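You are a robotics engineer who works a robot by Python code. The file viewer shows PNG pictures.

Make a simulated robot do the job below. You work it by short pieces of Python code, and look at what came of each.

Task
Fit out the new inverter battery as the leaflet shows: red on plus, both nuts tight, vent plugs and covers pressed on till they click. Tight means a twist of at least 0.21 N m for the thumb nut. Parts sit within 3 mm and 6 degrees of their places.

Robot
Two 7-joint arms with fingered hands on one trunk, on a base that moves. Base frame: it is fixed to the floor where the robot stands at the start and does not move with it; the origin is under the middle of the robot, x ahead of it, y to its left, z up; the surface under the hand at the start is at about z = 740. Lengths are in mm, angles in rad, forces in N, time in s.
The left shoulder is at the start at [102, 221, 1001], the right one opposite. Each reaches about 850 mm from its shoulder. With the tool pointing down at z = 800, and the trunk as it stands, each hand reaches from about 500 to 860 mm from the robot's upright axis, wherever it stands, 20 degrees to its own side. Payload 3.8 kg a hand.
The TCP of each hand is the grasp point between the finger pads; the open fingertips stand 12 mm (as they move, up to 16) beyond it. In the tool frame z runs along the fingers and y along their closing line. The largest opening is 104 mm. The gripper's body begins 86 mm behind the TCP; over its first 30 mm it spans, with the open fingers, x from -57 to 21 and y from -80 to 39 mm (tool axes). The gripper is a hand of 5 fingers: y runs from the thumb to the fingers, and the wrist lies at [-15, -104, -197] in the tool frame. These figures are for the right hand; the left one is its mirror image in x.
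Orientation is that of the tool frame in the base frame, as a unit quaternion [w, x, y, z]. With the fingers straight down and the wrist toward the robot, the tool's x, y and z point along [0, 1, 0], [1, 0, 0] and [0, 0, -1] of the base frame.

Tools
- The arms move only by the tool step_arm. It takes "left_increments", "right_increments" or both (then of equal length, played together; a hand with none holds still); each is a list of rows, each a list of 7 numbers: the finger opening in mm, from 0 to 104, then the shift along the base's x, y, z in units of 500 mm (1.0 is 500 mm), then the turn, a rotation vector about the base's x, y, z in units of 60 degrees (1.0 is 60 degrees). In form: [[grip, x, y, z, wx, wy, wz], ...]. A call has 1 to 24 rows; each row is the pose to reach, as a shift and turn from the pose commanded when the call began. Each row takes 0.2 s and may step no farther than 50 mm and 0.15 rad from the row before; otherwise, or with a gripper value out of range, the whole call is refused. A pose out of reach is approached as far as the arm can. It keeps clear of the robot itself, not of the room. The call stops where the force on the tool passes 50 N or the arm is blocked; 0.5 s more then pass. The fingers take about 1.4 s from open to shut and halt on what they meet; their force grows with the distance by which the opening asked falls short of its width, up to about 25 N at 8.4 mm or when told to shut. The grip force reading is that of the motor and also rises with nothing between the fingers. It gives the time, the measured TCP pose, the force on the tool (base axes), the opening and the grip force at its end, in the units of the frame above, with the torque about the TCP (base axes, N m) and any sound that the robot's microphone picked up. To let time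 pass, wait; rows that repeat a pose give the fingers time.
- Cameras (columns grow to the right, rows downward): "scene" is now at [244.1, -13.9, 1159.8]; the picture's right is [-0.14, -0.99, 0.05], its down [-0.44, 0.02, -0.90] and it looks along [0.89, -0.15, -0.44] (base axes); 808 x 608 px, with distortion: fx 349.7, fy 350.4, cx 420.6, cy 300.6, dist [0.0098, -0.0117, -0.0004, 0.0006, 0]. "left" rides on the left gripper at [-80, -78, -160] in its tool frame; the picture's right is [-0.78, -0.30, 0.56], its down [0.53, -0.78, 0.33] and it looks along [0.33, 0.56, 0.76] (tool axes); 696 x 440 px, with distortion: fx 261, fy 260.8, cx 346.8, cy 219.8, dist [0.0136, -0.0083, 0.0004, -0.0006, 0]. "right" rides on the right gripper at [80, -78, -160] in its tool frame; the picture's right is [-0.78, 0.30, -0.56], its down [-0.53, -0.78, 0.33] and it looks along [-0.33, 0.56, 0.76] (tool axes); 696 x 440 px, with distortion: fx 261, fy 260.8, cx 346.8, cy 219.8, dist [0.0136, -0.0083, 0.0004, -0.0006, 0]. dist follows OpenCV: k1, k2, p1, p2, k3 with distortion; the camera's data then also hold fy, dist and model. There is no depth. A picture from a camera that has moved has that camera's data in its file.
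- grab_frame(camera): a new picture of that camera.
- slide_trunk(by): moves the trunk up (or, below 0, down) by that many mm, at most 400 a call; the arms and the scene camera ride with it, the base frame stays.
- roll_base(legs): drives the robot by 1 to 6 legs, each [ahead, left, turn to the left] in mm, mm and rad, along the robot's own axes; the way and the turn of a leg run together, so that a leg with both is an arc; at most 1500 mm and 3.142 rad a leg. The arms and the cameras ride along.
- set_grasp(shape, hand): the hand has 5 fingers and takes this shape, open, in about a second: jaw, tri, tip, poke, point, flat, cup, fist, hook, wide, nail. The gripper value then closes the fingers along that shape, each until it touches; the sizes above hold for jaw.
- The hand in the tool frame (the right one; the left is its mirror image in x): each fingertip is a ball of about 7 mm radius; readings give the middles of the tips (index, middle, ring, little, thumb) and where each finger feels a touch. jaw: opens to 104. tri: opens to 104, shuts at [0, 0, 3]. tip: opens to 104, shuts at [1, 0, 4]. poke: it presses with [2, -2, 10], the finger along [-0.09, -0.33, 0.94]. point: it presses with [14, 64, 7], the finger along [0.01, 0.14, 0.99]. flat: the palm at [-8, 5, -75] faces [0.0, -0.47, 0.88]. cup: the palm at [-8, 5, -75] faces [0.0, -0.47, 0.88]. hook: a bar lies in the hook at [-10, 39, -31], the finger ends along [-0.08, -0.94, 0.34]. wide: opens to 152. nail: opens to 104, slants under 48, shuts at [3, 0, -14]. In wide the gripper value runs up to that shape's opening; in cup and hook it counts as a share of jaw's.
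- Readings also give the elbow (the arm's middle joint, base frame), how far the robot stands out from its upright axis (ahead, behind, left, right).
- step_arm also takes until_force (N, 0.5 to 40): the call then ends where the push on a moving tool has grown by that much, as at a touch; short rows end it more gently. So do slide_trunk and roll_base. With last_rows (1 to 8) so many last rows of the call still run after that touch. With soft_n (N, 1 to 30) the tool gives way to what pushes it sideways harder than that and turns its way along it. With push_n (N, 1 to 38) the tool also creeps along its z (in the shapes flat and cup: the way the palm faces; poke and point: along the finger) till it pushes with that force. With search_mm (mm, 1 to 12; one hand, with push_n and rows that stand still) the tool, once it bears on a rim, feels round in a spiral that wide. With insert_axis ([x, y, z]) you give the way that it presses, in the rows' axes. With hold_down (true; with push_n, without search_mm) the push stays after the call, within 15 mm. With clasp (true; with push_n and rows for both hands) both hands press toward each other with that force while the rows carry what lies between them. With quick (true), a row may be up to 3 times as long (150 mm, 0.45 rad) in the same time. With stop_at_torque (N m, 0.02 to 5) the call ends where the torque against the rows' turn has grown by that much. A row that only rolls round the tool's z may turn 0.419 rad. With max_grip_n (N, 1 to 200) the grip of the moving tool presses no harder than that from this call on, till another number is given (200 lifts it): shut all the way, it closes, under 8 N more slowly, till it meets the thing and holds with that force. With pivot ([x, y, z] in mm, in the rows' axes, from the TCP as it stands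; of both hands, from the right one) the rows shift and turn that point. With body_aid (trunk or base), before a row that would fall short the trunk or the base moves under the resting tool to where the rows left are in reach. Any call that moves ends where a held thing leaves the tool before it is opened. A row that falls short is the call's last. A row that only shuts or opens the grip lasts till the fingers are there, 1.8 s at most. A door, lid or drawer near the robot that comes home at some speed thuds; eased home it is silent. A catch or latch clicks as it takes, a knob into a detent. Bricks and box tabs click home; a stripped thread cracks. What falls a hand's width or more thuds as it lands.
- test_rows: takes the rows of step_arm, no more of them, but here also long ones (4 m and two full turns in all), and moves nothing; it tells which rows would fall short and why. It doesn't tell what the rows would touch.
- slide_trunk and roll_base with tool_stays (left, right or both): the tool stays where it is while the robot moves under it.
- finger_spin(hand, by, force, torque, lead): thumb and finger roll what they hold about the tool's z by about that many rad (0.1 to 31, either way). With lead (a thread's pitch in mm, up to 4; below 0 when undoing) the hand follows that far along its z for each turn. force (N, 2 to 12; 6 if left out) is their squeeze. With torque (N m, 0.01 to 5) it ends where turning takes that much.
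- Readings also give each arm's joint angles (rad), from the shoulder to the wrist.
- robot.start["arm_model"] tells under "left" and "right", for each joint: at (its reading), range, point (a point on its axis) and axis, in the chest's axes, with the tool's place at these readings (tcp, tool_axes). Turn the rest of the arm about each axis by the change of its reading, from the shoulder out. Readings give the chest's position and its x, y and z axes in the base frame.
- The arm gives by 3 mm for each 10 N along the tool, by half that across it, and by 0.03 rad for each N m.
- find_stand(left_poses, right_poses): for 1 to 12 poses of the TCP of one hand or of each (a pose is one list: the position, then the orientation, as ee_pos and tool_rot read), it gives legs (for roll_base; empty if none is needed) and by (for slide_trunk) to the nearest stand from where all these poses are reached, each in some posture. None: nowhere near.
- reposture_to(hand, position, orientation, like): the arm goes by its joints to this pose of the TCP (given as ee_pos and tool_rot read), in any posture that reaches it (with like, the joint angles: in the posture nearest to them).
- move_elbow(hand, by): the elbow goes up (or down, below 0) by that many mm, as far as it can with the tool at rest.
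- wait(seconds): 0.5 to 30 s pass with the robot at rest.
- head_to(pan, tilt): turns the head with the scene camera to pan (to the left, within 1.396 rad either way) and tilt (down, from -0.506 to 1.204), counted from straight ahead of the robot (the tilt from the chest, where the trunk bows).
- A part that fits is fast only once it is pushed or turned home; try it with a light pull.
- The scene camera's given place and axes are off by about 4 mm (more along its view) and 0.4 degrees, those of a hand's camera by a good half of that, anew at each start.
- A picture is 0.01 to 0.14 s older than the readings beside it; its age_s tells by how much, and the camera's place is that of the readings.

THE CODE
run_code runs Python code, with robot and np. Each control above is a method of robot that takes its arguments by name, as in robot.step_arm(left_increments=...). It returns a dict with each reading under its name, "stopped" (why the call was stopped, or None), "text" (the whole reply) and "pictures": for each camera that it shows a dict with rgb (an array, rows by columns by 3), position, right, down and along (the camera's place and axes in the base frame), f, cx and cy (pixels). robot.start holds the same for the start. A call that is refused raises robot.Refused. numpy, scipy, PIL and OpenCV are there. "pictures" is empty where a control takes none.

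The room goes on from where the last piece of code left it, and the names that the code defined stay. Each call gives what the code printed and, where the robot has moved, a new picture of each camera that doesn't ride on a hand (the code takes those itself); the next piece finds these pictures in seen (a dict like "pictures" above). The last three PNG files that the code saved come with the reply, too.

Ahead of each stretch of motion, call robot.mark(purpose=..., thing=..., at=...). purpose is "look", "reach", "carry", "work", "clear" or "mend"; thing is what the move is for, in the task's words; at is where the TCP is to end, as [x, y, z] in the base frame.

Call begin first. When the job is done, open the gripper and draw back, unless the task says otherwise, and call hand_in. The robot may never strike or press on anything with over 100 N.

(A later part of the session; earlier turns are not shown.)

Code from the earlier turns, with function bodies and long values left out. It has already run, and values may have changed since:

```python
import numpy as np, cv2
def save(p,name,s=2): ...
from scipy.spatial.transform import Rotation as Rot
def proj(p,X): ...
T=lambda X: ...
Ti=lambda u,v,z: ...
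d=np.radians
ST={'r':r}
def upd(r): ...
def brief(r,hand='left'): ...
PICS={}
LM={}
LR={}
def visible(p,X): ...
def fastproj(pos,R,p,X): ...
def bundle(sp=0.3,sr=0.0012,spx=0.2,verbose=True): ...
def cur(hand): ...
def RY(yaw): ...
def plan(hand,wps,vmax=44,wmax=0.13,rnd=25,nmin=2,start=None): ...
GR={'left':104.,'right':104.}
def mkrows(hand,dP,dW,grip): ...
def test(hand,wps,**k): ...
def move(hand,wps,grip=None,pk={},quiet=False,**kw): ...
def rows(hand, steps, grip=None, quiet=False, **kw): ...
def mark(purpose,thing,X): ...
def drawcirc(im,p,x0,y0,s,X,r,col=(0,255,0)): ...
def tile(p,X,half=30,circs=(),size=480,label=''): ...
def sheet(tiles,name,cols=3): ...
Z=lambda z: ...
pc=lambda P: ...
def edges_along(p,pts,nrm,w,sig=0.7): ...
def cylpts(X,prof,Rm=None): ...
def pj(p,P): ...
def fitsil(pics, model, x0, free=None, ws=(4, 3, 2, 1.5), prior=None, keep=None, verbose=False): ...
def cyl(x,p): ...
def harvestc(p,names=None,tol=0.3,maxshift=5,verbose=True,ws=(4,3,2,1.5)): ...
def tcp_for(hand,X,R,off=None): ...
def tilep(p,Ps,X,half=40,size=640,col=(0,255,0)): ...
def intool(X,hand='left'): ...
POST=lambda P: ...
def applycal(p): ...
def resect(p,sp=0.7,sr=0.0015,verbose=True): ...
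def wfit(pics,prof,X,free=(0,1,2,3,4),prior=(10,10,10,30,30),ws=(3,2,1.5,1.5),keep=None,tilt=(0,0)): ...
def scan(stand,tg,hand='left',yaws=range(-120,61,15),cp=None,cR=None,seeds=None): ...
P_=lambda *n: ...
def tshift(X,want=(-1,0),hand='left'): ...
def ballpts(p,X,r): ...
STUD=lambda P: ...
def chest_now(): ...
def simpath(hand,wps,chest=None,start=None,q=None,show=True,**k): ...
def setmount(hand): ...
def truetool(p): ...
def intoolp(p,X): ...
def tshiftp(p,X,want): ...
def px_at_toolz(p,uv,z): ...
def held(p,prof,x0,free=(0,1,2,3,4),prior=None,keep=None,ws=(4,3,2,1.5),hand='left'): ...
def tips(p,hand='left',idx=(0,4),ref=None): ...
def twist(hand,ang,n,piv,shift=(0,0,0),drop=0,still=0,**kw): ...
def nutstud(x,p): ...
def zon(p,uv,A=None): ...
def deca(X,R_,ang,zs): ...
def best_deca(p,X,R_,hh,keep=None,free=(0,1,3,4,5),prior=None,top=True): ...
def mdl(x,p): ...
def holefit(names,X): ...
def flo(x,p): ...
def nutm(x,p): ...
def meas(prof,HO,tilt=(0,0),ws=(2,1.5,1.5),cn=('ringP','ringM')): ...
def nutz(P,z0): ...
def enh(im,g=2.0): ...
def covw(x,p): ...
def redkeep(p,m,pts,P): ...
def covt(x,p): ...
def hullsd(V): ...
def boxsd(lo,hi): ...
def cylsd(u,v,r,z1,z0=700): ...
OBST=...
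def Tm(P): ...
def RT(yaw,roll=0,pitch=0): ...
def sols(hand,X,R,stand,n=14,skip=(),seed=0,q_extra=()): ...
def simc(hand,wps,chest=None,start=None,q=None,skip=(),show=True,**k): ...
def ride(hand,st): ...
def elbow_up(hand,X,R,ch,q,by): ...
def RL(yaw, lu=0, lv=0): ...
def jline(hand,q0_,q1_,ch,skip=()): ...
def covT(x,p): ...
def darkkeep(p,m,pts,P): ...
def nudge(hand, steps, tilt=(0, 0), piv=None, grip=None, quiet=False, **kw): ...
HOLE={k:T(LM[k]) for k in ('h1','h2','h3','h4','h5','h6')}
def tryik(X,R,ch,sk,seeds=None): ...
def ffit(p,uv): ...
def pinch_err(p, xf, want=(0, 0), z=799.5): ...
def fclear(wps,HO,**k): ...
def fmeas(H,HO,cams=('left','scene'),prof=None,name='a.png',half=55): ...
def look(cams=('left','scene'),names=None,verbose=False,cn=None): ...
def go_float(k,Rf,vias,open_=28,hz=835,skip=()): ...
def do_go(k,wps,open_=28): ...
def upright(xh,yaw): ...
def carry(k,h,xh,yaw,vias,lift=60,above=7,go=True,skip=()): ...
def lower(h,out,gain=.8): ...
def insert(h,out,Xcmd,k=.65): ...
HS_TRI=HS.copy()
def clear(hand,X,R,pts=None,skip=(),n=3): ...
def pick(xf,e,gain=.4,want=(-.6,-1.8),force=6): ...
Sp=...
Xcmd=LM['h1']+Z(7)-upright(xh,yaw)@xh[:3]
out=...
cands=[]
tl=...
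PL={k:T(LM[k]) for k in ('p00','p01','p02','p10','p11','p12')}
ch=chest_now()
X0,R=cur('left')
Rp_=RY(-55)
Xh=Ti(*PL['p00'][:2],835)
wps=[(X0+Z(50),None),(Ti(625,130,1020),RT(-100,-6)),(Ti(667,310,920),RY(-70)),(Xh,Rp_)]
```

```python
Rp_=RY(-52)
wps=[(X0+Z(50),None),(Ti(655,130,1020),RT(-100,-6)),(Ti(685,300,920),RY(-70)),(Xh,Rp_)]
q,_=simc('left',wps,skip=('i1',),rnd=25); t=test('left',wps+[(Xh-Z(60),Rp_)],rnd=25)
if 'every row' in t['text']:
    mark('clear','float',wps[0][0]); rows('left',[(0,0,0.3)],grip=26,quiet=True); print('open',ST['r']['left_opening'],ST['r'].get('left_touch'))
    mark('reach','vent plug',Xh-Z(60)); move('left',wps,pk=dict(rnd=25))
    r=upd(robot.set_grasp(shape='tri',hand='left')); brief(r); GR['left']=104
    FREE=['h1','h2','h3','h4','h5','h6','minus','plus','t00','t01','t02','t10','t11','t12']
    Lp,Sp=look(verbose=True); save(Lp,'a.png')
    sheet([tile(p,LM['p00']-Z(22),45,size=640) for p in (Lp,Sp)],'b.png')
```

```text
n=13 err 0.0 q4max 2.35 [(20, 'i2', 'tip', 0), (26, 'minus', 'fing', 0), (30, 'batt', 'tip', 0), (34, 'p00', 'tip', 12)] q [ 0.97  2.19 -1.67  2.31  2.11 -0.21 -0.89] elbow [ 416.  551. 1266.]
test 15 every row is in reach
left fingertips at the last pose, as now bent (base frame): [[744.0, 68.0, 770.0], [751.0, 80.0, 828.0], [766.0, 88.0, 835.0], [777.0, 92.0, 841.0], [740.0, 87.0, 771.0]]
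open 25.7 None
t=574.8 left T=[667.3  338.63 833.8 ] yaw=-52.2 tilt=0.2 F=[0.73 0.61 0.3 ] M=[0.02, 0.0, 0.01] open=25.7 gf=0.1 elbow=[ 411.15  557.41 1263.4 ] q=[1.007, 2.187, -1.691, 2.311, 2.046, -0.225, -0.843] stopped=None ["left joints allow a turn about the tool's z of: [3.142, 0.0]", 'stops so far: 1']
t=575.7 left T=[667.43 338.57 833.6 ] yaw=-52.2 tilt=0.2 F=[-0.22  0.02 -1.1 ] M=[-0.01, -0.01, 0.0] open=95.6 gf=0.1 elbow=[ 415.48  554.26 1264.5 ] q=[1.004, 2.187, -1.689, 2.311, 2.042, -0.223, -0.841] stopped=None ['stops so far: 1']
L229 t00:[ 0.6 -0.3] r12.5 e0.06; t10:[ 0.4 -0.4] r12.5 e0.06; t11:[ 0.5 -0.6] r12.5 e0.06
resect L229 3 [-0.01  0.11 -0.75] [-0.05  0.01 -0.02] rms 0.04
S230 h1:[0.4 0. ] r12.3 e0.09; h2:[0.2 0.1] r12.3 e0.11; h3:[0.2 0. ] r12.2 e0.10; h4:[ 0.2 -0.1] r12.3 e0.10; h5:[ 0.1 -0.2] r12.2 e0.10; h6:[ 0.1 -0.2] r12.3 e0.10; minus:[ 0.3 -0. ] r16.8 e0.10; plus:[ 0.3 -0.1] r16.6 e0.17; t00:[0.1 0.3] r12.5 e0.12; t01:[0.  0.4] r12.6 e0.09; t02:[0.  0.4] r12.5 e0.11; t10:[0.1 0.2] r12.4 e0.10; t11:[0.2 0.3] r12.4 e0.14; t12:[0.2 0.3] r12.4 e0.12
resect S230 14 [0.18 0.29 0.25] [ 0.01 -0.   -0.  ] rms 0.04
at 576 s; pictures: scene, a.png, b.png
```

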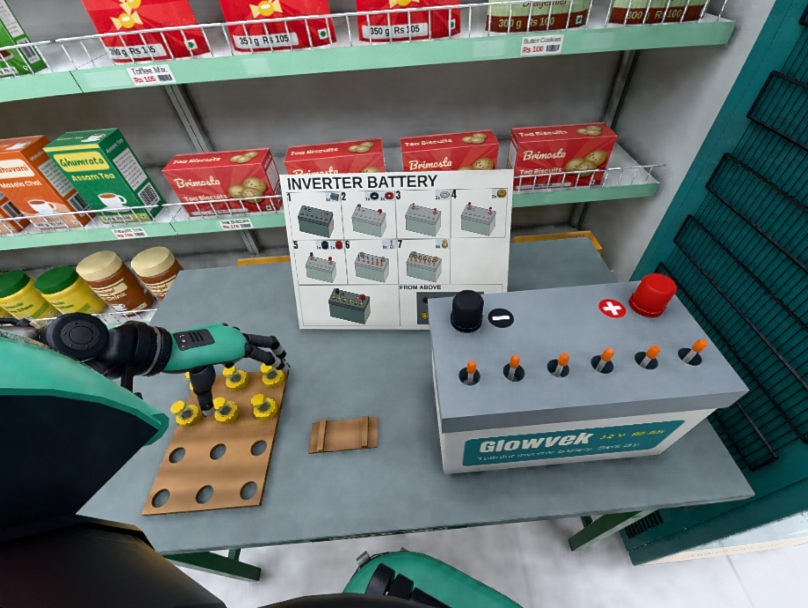

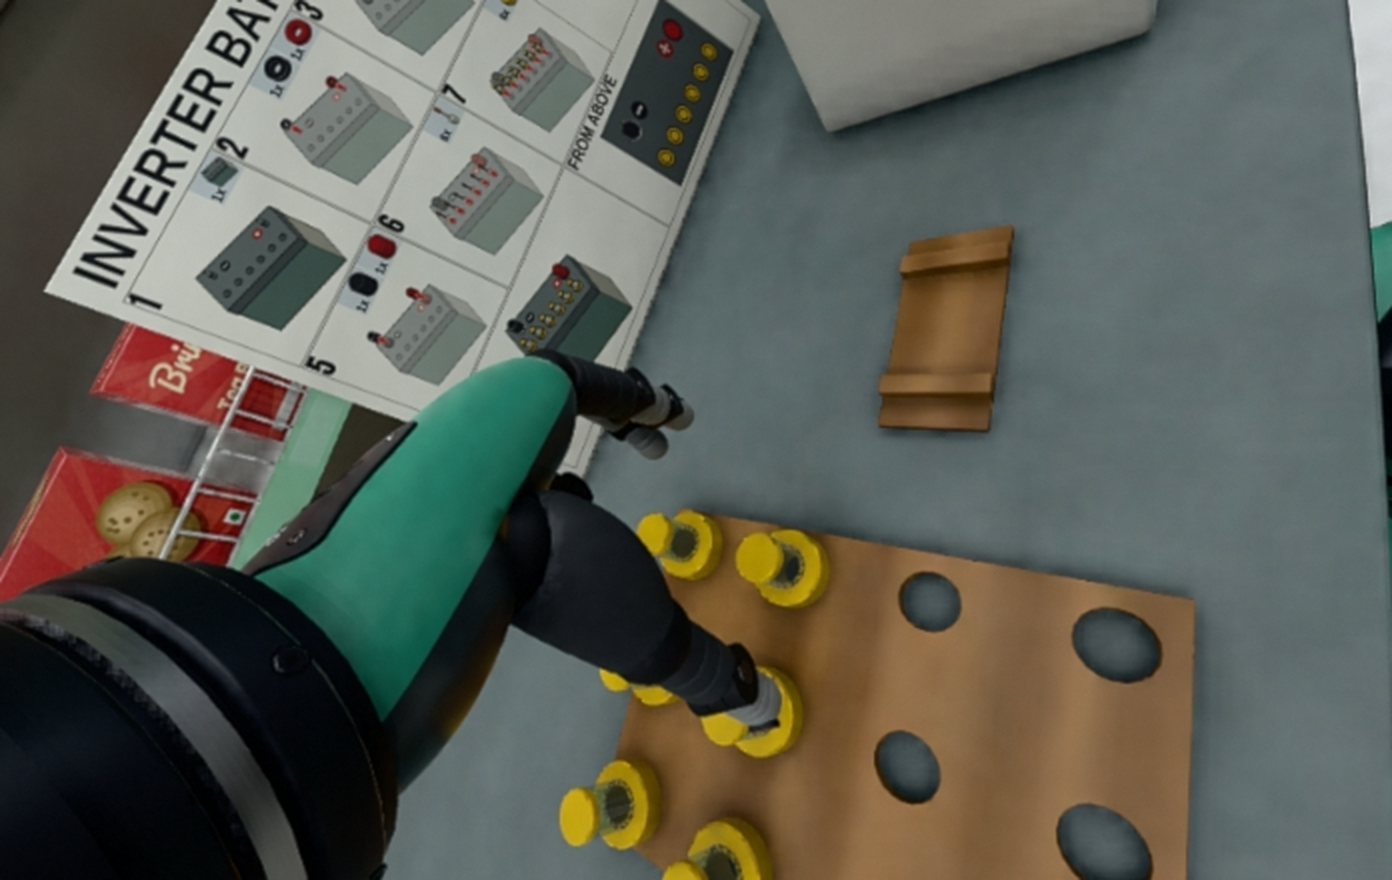

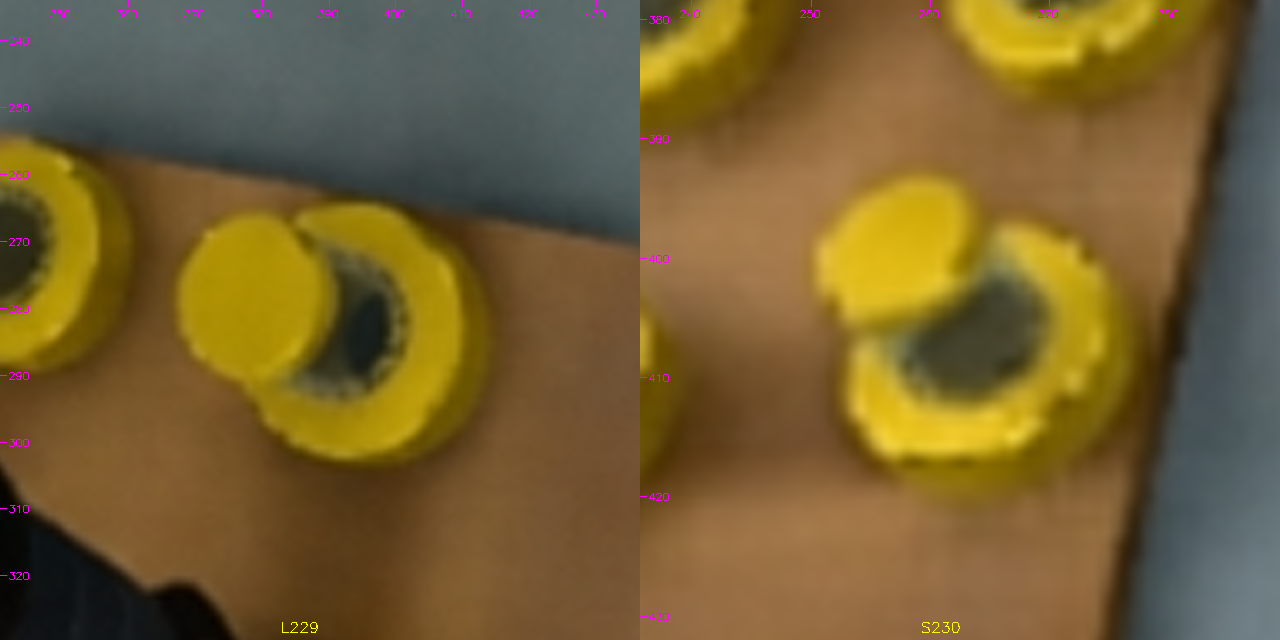

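```python
def yelkeep(p,m,pts,P):
    cen=pts.mean(0); dd=cen-pts; dd/=np.linalg.norm(dd,axis=1,keepdims=True); a=np.round(pts+2*dd).astype(int); b=np.round(pts-2.5*dd).astype(int)
    H,W=p['rgb'].shape[:2]; f=lambda a:p['rgb'][np.clip(a[:,1],0,H-1),np.clip(a[:,0],0,W-1)].astype(float)
    yel=lambda c:(c[:,1]>.66*c[:,0])&(c[:,2]<.42*c[:,1])&(c[:,0]>35)
    return yel(f(a))&~yel(f(b))
def plm(x,p): return [cylpts(Ti(x[0],x[1],0),[(x[2],x[4]),(x[3],x[4])]),cylpts(Ti(x[0],x[1],0),[(x[5],x[7]),(x[6],x[7])])]
for k in ('p00','p02','p12'):
    x,q=fitsil([Lp,Sp],plm,[*PL[k][:2],748,759,18,786,789.4,11],prior=[5,5,3,3,2,3,2,2],keep=yelkeep,ws=(2.5,2,1.5,1.5)); print(k,x,q)
    if k=='p00': x00=x
sheet([tilep(p,plm(x00,p),LM['p00']-Z(22),40) for p in (Lp,Sp)],'b.png')
```

```text
p00 [666.23 338.45 749.3  762.02  17.35 786.56 789.51  10.54] [(42, 0.15), (40, 0.2), (35, 0.16), (29, 0.18)]
p02 [667.   468.62 748.51 760.5   17.62 788.13 789.3   10.54] [(42, 0.18), (37, 0.28), (41, 0.2), (34, 0.19)]
p12 [729.17 468.41 747.43 760.21  17.86 788.62 789.08  10.6 ] [(51, 0.2), (48, 0.05), (1, 0.26), (6, 0.38)]
at 576 s; pictures: b.png
```

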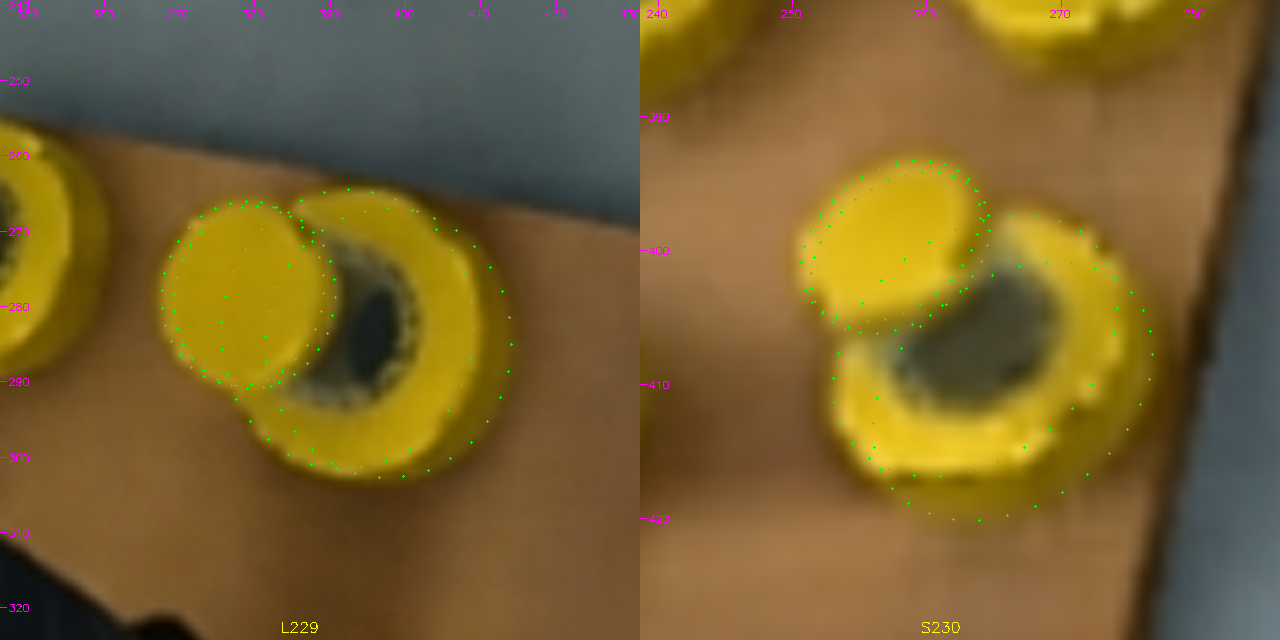

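```python
HS=HS_TRI.copy(); HS[0]=[9,27,4,7.5]; HS[1]=[-9,27,4,7.5]; HS[2]=[0,-27,4,7.5]; HS[3]=[11,38,-22,10]; HS[4]=[-9,38,-22,10]; HS[11]=[3,-37,-22,11]
PLG=[[(8,17.6),(20.5,17.6)],[(46.5,10.5),(49.4,10.5)]]   # heights over the spigot's end
def plT(x,p): return [cylpts(Ti(x[0],x[1],740),pr) for pr in PLG]
def pfit(p,uv): return fitsil([p],plT,list(uv[:2]),keep=yelkeep,ws=(4,3,2,1.5))
def perr(p,xp,want=(0.2,0.3),z=774):
    Xt,Rt=truetool(p); return T(Ti(xp[0],xp[1],z)-(Xt+Rt@np.array([want[0],want[1],3.6])))
xp,q=pfit(Lp,PL['p00']); e=perr(Lp,xp); print(xp,q,e)
mark('reach','vent plug',Ti(*xp,777.6))
r=rows('left',[(e[0]*.5,e[1]*.5,-10),(e[0]*.7,e[1]*.7,-26),(e[0]*.7,e[1]*.7,-42),(e[0]*.7,e[1]*.7,-52),(e[0]*.7,e[1]*.7,-57)],grip=40)
Lp,Sp=look(); xp,q=pfit(Lp,xp); e=perr(Lp,xp); print(xp,q,e,r['left_fingertips'])
sheet([tilep(p,plT(xp,p),Ti(*xp,770),55) for p in (Lp,Sp)],'a.png')
```

```text
[666.83 338.41] [(49, 0.16), (39, 0.26)] [ -0.82  -0.27 -57.2 ]
t=577.7 left T=[666.3  338.46 777.2 ] yaw=-52.2 tilt=0.2 F=[-0.83  0.21 -0.7 ] M=[-0.01, 0.0, -0.02] open=41.4 gf=0.0 elbow=[ 450.84  557.68 1231.  ] q=[1.028, 2.023, -1.843, 2.199, 2.014, -0.098, -0.881] stopped=None ["left joints allow a turn about the tool's z of: [3.316, 0.0]", 'stops so far: 1']
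[666.34 338.24] [(35, 0.2), (35, 0.29)] [-0.72 -0.29  0.01] [[-8.8, 27.0, 3.8], [9.3, 27.4, 4.3], [25.3, -6.9, -54.5], [36.2, -8.0, -62.1], [-0.2, -30.0, 2.7]]
at 578 s; pictures: scene, a.png
```

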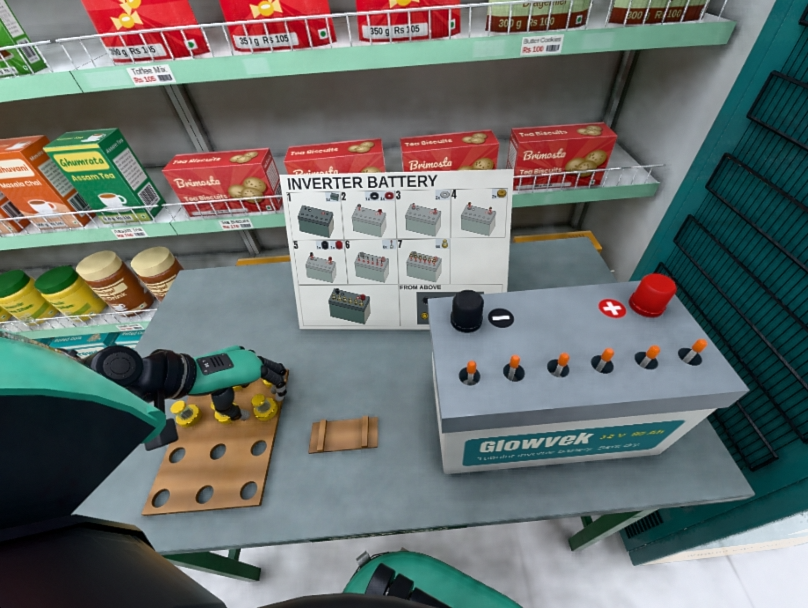

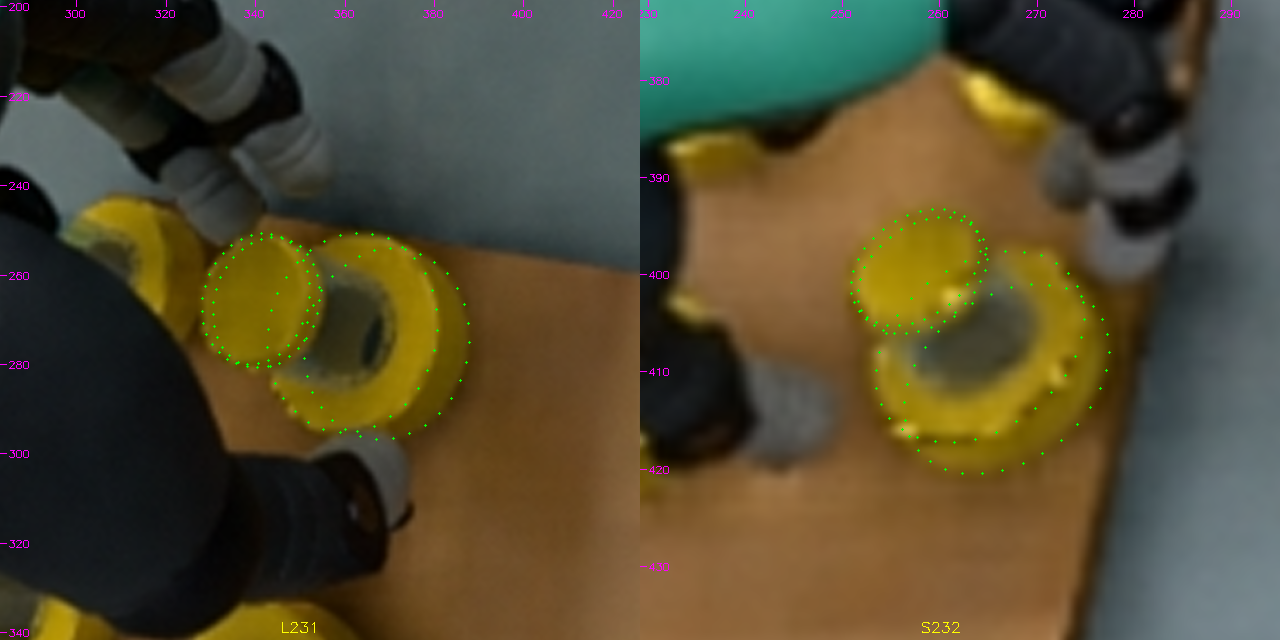

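```python
r=rows('left',[(-.6,-.2,0)]*4,grip=0,max_grip_n=14); print(r['left_fingertips'])
Lp,Sp=look(); Xt,Rt=truetool(Lp); b=Rt.T@(Ti(*xp,740)-Xt); print(b)
xh,q,Ps=held(Lp,PLG,np.r_[b,0,0],free=(0,1,3,4),prior=[10,10,1,8,8],keep=yelkeep); print(xh,q)
sheet([tilep(p,Ps,Ti(*xp,770),55) for p in (Lp,Sp)],'a.png')
```

```text
t=580.0 left T=[666.29 339.31 777.6 ] yaw=-52.2 tilt=0.2 F=[-0.34 -0.78 -0.4 ] M=[0.0, 0.03, 0.01] open=13.8 gf=9.8 elbow=[ 447.14  555.6  1229.  ] q=[1.028, 2.025, -1.847, 2.201, 2.012, -0.094, -0.881] stopped=None ["left joints allow a turn about the tool's z of: [3.316, 0.0]", 'stops so far: 1']
    left_touch [[-5.3, 7.6, 3.7], [7.5, 6.7, 3.1], None, None, [1.3, -11.2, 2.9]]
[[-8.4, 9.7, 4.7], [9.9, 12.4, 3.6], [24.4, -6.9, -61.6], [36.4, -8.3, -67.6], [-0.2, -17.1, 2.3]]
[-0.01  0.58 37.64]
[ 0.92  0.16 37.64 -1.1  -0.52] [(19, 0.16), (49, 0.16)]
at 580 s; pictures: scene, a.png
```

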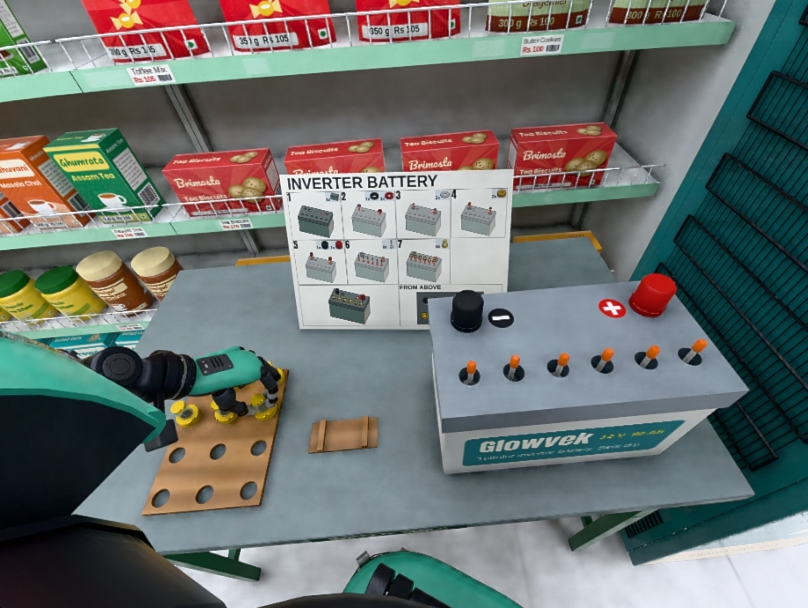

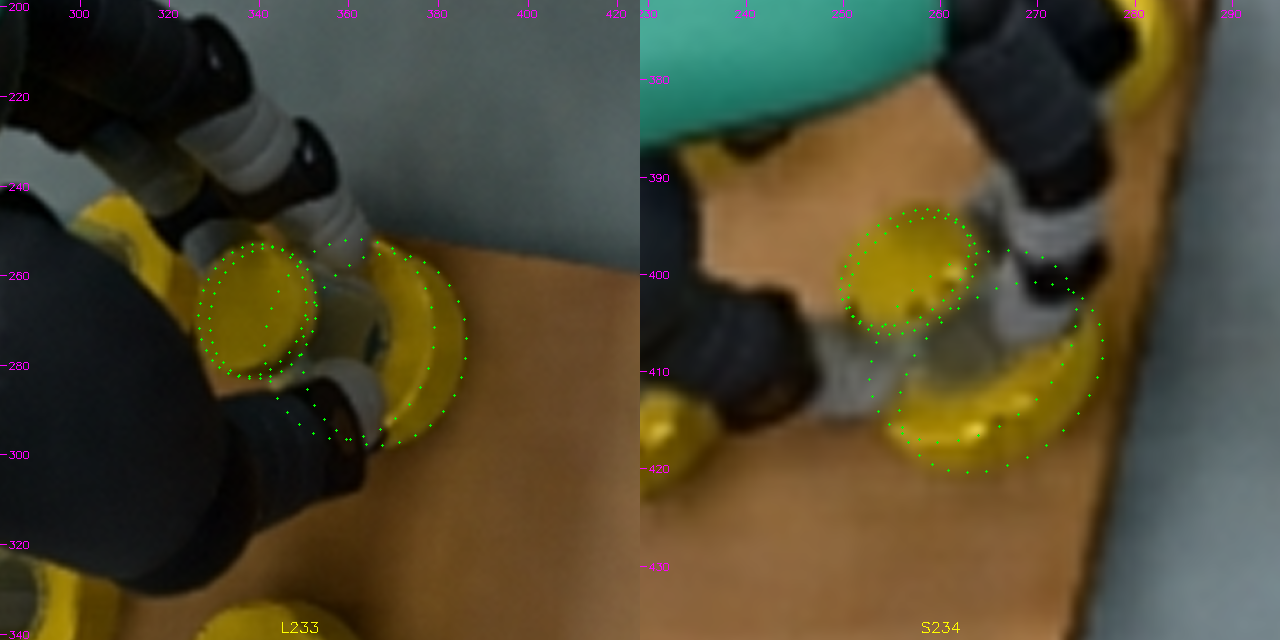

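```python
def pmeas(H,xh,name='a.png',half=55):
    Lp,Sp=look(); Xt,Rt=truetool(Lp)
    x1,q,Ps=held(Lp,PLG,xh,free=(0,1,3,4),prior=[10,10,1,8,8],ws=(3,2,1.5),keep=yelkeep); a=Xt+Rt@x1[:3]
    ax=T(-(Rt@Rot.from_rotvec([d(x1[3]),d(x1[4]),0]).as_matrix())[:,2]); tl=np.degrees([-ax[1],ax[0]])
    print('hand',x1,q,'at',T(a)-T(H),'tilt',tl)
    xw,q,Pw=wfit([Lp,Sp],PLG,a,prior=(10,10,2,10,10),tilt=tl,keep=yelkeep); print('both',xw[:3]-T(H),xw[3:],q,'tool',intoolp(Lp,Ti(*xw[:3])))
    sheet([tilep(p,Pw,a+Z(0),half) for p in (Lp,Sp)],name)
    return x1,T(a)-T(H),xw,Lp,Sp
def pcarry(k,h,xh,yaw,vias,above=33.5):
    global Xcmd
    X0,R=cur('left'); Rc=upright(xh,yaw); H=LM[h]; Xh=H+Z(above)-Rc@xh[:3]; Xcmd=Xh
    wps=[(X0+Z(62),None)]+vias+[(Xh+Z(18),Rc),(Xh,Rc)]
    q,_=simc('left',wps,rnd=22,skip=(k,'i'+h[1])); OB=OBST.pop(k); fclear(wps,xh[:3]-[0,0,8],rnd=22)
    t=test('left',wps+[(Xh-Z(45),Rc)],rnd=22)
    if 'every row' not in t['text']: OBST[k]=OB; return None
    mark('carry','vent plug',Xh-Z(41)); move('left',wps,pk=dict(rnd=22))
    return pmeas(H,xh)
xh=np.array([0.6,0.2,37.6,-.5,-.3])
out=pcarry('p00','h6',xh,-130,[(Ti(680,220,965),RY(-75)),(Ti(660,95,1045),RY(-100)),(Ti(600,-60,1045),RY(-115))])
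```

```text
n=19 err 0.1 q4max 2.42 [(20, 'p10', 'tip', 0), (25, 'p01', 'tip', 0), (42, 'i5', 'tip', 18), (43, 'plus', 'tip', 18)] q [ 1.42  0.09 -1.1   1.33  1.57 -1.4  -0.63] elbow [ 643.  137. 1112.]
   held part [(9, 'i6', 18), (21, 'table', 0), (28, 'minus', 10), (31, 'i5', 16), (34, 'i4', 14)]
test 20 every row is in reach
left fingertips at the last pose, as now bent (base frame): [[441.0, -437.0, 965.0], [449.0, -455.0, 966.0], [472.0, -459.0, 1032.0], [478.0, -468.0, 1037.0], [469.0, -432.0, 967.0]]
t=584.8 left T=[ 582.09 -246.38 1015.6 ] yaw=-129.9 tilt=0.5 F=[-0.25  0.65 -0.6 ] M=[0.01, -0.01, 0.01] open=12.4 gf=9.7 elbow=[ 643.21  136.11 1110.3 ] q=[1.426, 0.087, -1.101, 1.325, 1.567, -1.398, -0.623] stopped=None ["left joints allow a turn about the tool's z of: [0.873, -2.793]", 'stops so far: 1']
    left_touch [[-4.6, 5.9, 4.4], [7.0, 8.6, 2.9], None, None, [2.4, -11.2, 2.9]]
hand [ 2.    0.1  37.6  -1.37 -0.71] [(42, 0.13), (73, 0.29)] at [ 0.1  -2.79 33.39] tilt [-0.47  1.07]
both [-0.13 -2.33 34.94] [-1.18  1.16] [(43, 0.15), (74, 0.24), (49, 0.23), (56, 0.23)] tool [ 1.53 -0.11 36.05]
at 585 s; pictures: scene, a.png
```

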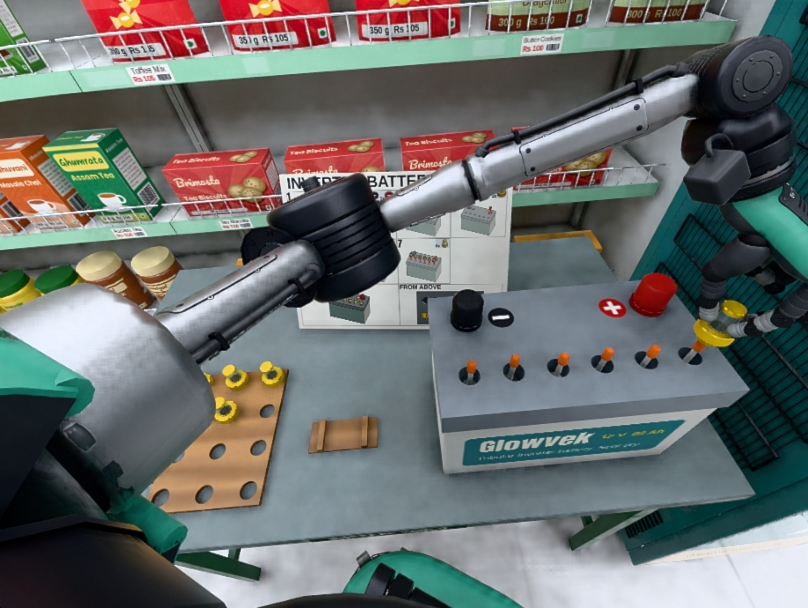

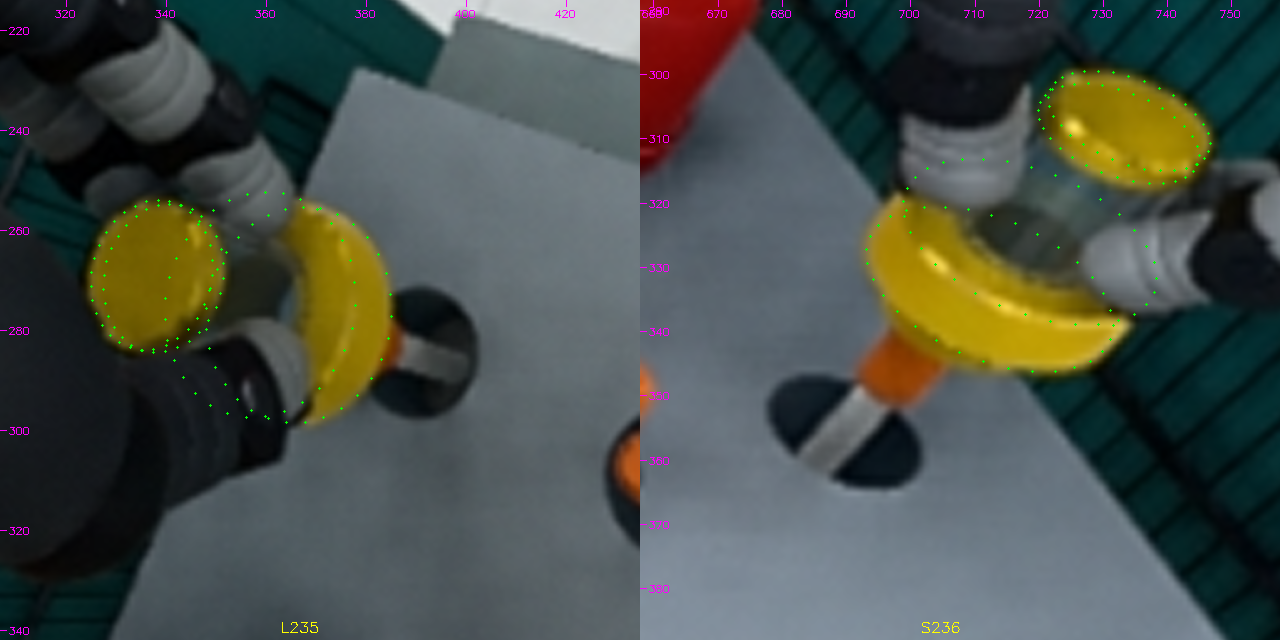

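```python
def pstep1(h,out,k=.65,to=5.0):
    xh,e,xw,Lp,Sp=out; H=LM[h]; em=(e+2*(xw[:3]-T(H)))/3; lag=T((truetool(Lp)[0]+cur('left')[0])/2-Xcmd); print('err',em,'lag',lag)
    em=em-k*lag; dz=em[2]-to; tl=-xw[3:5]*(np.hypot(*xw[3:5])>1.0)*.8
    r=nudge('left',[(-em[0],-em[1],-2),(-em[0],-em[1],-dz*.4),(-em[0],-em[1],-dz*.8),(-em[0],-em[1],-dz)],tilt=tl,piv=Ti(*xw[:3]))
    if h in FREE: FREE.remove(h)
    return pmeas(H,xh,name='b.png')
out=pstep1('h6',out,to=6)
```

```text
err [-0.05 -2.49 34.43] lag [-1.1  -1.46  0.13]
t=585.9 left T=[ 583.02 -246.55  985.6 ] yaw=-129.9 tilt=1.7 F=[ 0.76 -0.57  0.  ] M=[-0.01, -0.03, -0.01] open=12.4 gf=10.2 elbow=[ 640.24  137.96 1100.2 ] q=[1.388, 0.093, -1.134, 1.333, 1.529, -1.372, -0.635] stopped=None ["left joints allow a turn about the tool's z of: [0.873, -2.793]", 'stops so far: 1']
    left_touch [[-4.7, 5.5, 4.3], [7.1, 7.2, 3.1], None, None, [2.4, -10.9, 2.7]]
hand [ 2.13 -0.06 37.6  -1.31 -0.67] [(43, 0.1), (74, 0.27)] at [ 0.86 -0.74  5.4 ] tilt [ 0.38 -0.07]
both [0.55 0.12 7.86] [-0.39 -0.15] [(41, 0.09), (75, 0.25), (50, 0.32), (53, 0.35)] tool [ 1.36 -0.6  35.15]
at 586 s; pictures: scene, b.png
```

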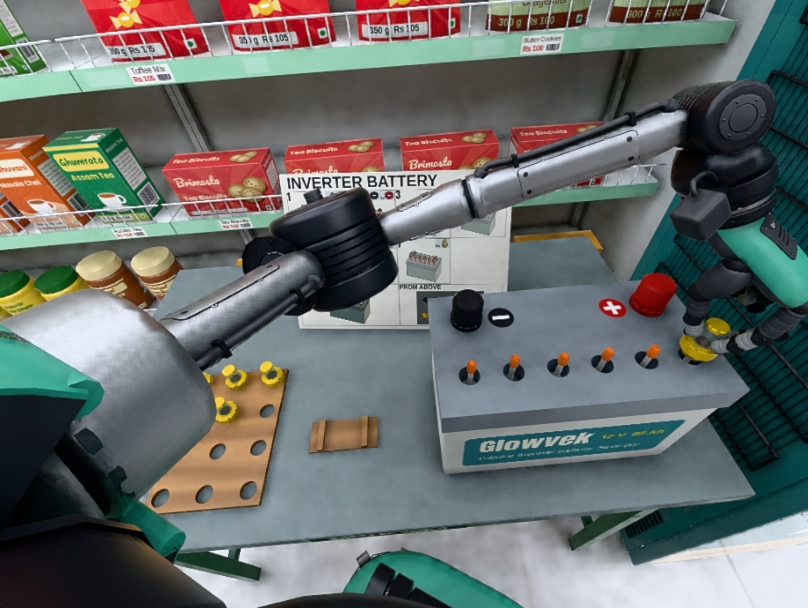

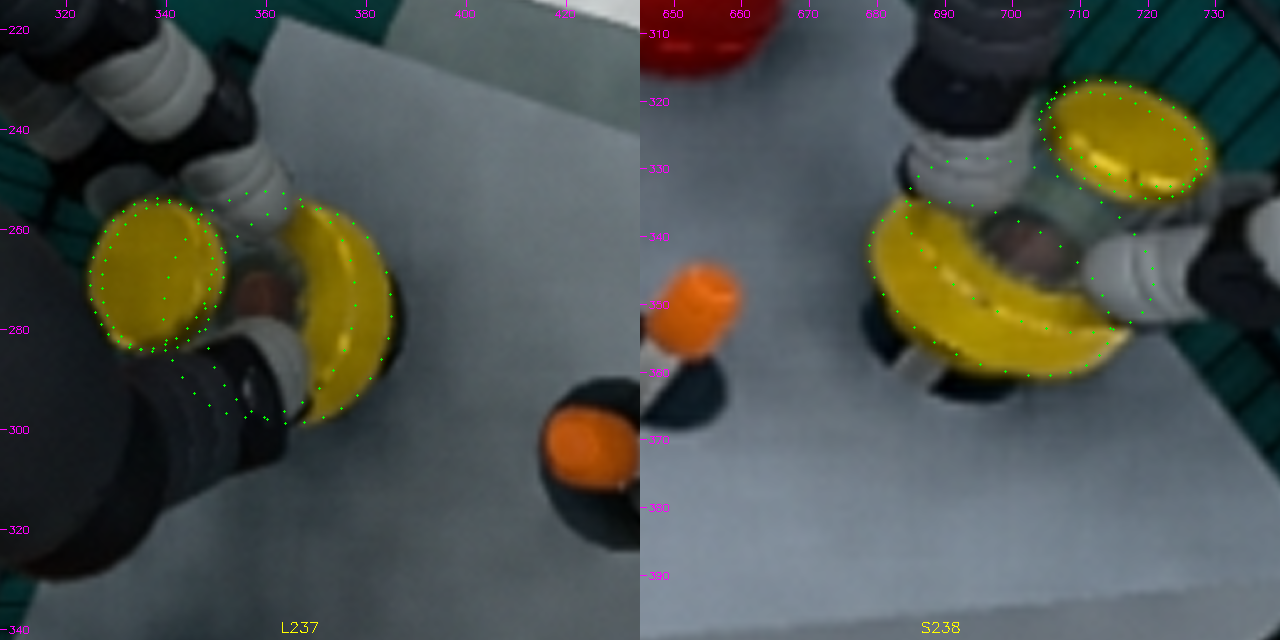

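```python
H=LM['h6']; mark('work','vent plug',Xcmd-Z(41))
r=rows('left',[(-.6,.1,-z) for z in (2,5,8,11,13,15,17,19)],until_force=6)
out=pmeas(H,out[0])
```

```text
t=588.3 left T=[ 581.8  -244.24  971.7 ] yaw=-129.9 tilt=1.7 F=[ 1.09 -0.33  0.8 ] M=[-0.04, 0.02, 0.01] open=11.7 gf=14.3 elbow=[ 642.39  141.26 1089.9 ] q=[1.36, 0.101, -1.143, 1.346, 1.511, -1.354, -0.644] stopped=stopped in row 8 (left hand): the force on the tool changed by as much as was asked; the commanded pose now lies on the row's line, as far along as the tool got ["left joints allow a turn about the tool's z of: [0.873, -2.793]", 'heard: snap', 'stops so far: 1', "stopped in row 8 (left hand): the force on the tool changed by as much as was asked; the commanded pose now lies on the row's line, as far along as the tool got"]
    left_touch [[-5.5, 5.7, 3.7], [6.4, 7.6, 4.5], None, None, [0.7, -10.9, 3.1]]
hand [ 2.78  0.67 37.6  -1.06 -0.54] [(40, 0.13), (67, 0.25)] at [  0.32  -0.55 -10.08] tilt [ 0.56 -0.44]
both [ 0.12 -0.34 -7.67] [-2.31 -0.86] [(40, 0.12), (73, 0.25), (47, 0.14), (53, 0.3)] tool [ 2.52  0.56 35.19]
at 588 s; pictures: scene, a.png
```

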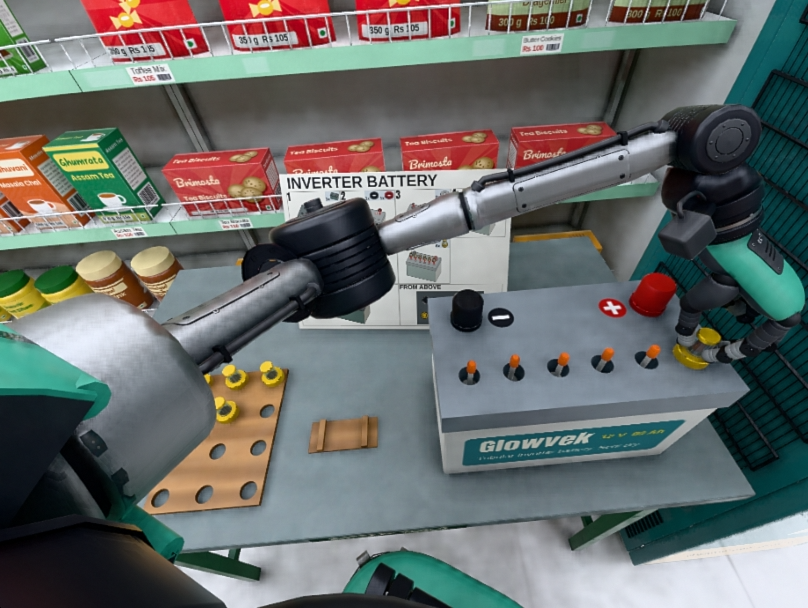

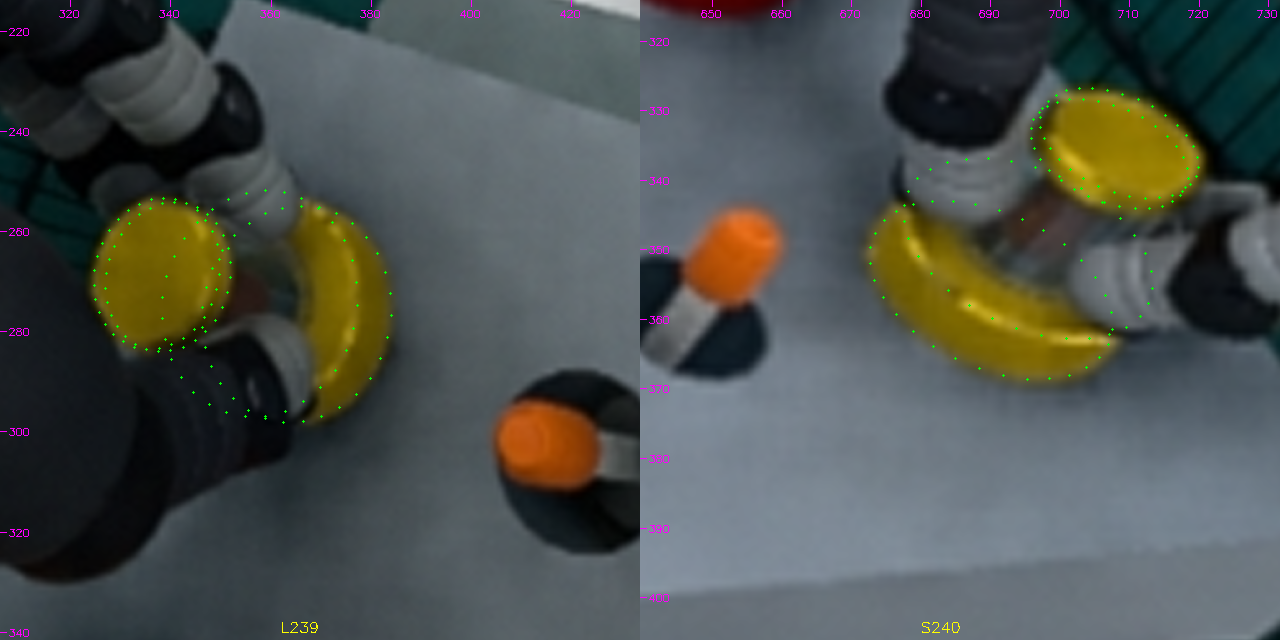

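```python
def tug(up=2.0):
    z0=cur('left')[0][2]; r=rows('left',[(0,0,up)]*3,quiet=True)
    print('tug: rose',round(cur('left')[0][2]-z0,1),[l for l in r['text'].split('\n') if 'left_mean' in l or 'heard' in l],r['stopped'])
    return r
tug(2.0)
out=pmeas(H,out[0])
```

```text
tug: rose 0.0 ['left_mean force: [-0.45, 0.67, -1.05]'] None
hand [ 3.64  0.84 37.6  -2.15  0.73] [(42, 0.08), (69, 0.39)] at [ 0.25 -1.07 -9.56] tilt [-1.12 -0.66]
both [ 0.2  -0.66 -7.88] [-2.35 -0.91] [(40, 0.07), (74, 0.2), (46, 0.16), (53, 0.28)] tool [ 3.35  0.51 35.93]
at 589 s; pictures: scene, a.png
```

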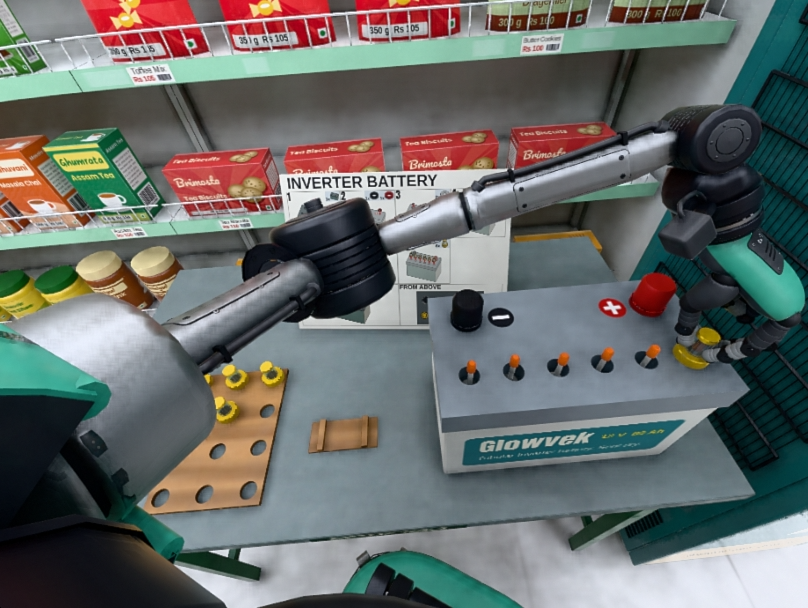

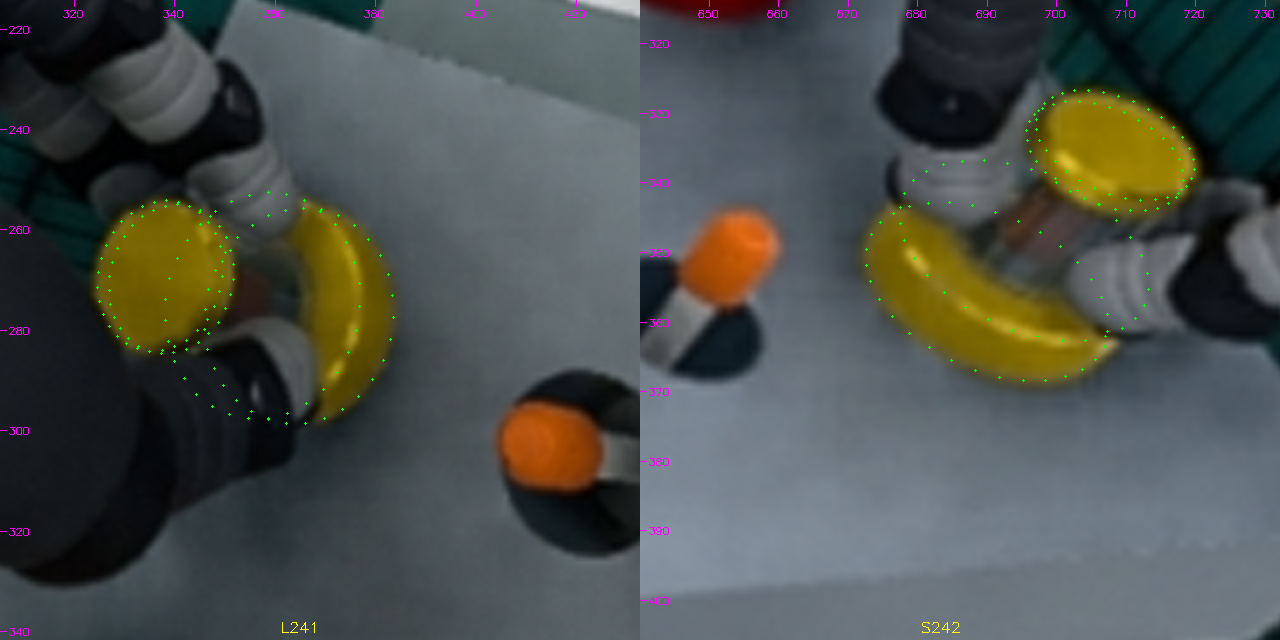

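```python
def pgo(k,h,vias,yaw=-52):
    OBST['i'+h[1]]=cylsd(*HOLE[h][:2],12,987)
    Sp,=look(('scene',)); xs,q=pfit(Sp,PL[k]); print('scene',xs-PL[k][:2],q)
    if np.linalg.norm(xs-PL[k][:2])>2.5: print('plug moved?'); return None
    X0,R=cur('left'); Rf=RY(yaw); Xg=Ti(*PL[k][:2],777.3)
    wps=[(X0+Z(55),None)]+vias+[(Xg+Z(75),Rf),(Xg,Rf)]
    q,_=simc('left',wps,skip=(k,'i'+h[1]),rnd=20); t=test('left',wps,rnd=20)
    dP,dW=plan('left',wps,rnd=20); print('last rows',[np.round(T(X0+a-Xg),1).tolist() for a in dP[-4:]])
    if 'every row' not in t['text']: return None
    mark('clear','vent plug',wps[0][0]); rows('left',[(0,0,-1.5)],grip=40,quiet=True); print('open',ST['r']['left_opening'],ST['r'].get('left_touch'))
    mark('reach','vent plug',Xg); X0=cur('left')[0]; r=move('left',wps,pk=dict(rnd=20))
    Lp,Sp=look(); xp,q=pfit(Lp,PL[k]); e=perr(Lp,xp,want=(.6,.2)); print(xp,q,'err',e,'lag',T((truetool(Lp)[0]+cur('left')[0])/2-Xg))
    sheet([tilep(p,plT(xp,p),Ti(*xp,770),55) for p in (Lp,Sp)],'a.png')
    return xp,e,T((truetool(Lp)[0]+cur('left')[0])/2-Xg)
res=pgo('p10','h6',[(Ti(610,-70,1035),RY(-115)),(Ti(680,130,1020),RY(-90)),(Ti(725,320,900),RY(-56))])
```

```text
scene [0.42 0.09] [(43, 0.2), (26, 0.18)]
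   n=20 err 0.2 q4max 2.35 [(22, 'p11', 'thumb', 19), (24, 'i5', 'tip', 0), (26, 'table', 'tip', 19), (27, 'minus', 'tip', 8)] q [ 0.92  1.9  -1.63  2.03  2.22 -0.17 -0.98] elbow [ 487.  549. 1217.]
test 20 every row is in reach
left fingertips at the last pose, as now bent (base frame): [[796.0, 41.0, 775.0], [813.0, 43.0, 776.0], [824.0, 63.0, 845.0], [835.0, 67.0, 849.0], [796.0, 67.0, 776.0]]
last rows [[-1.1, -6.1, 87.3], [-0.0, -0.2, 45.3], [-0.0, -0.0, 13.0], [0.0, 0.0, 0.0]]
open 16.1 [[-4.0, 6.2, 3.9], None, None, None, [2.8, -11.7, 3.0]]
t=594.1 left T=[728.77 338.88 776.4 ] yaw=-52.1 tilt=0.3 F=[ 0.14  0.48 -0.5 ] M=[0.01, -0.01, 0.0] open=41.1 gf=0.0 elbow=[ 482.93  550.71 1214.5 ] q=[0.965, 1.897, -1.67, 2.026, 2.164, -0.194, -0.929] stopped=None ["left joints allow a turn about the tool's z of: [2.967, 0.0]", 'stops so far: 1']
[727.11 338.49] [(34, 0.47), (63, 0.15)] err [-0.71  0.09  1.17] lag [-0.38 -0.11 -0.88]
at 594 s; pictures: scene, a.png
```

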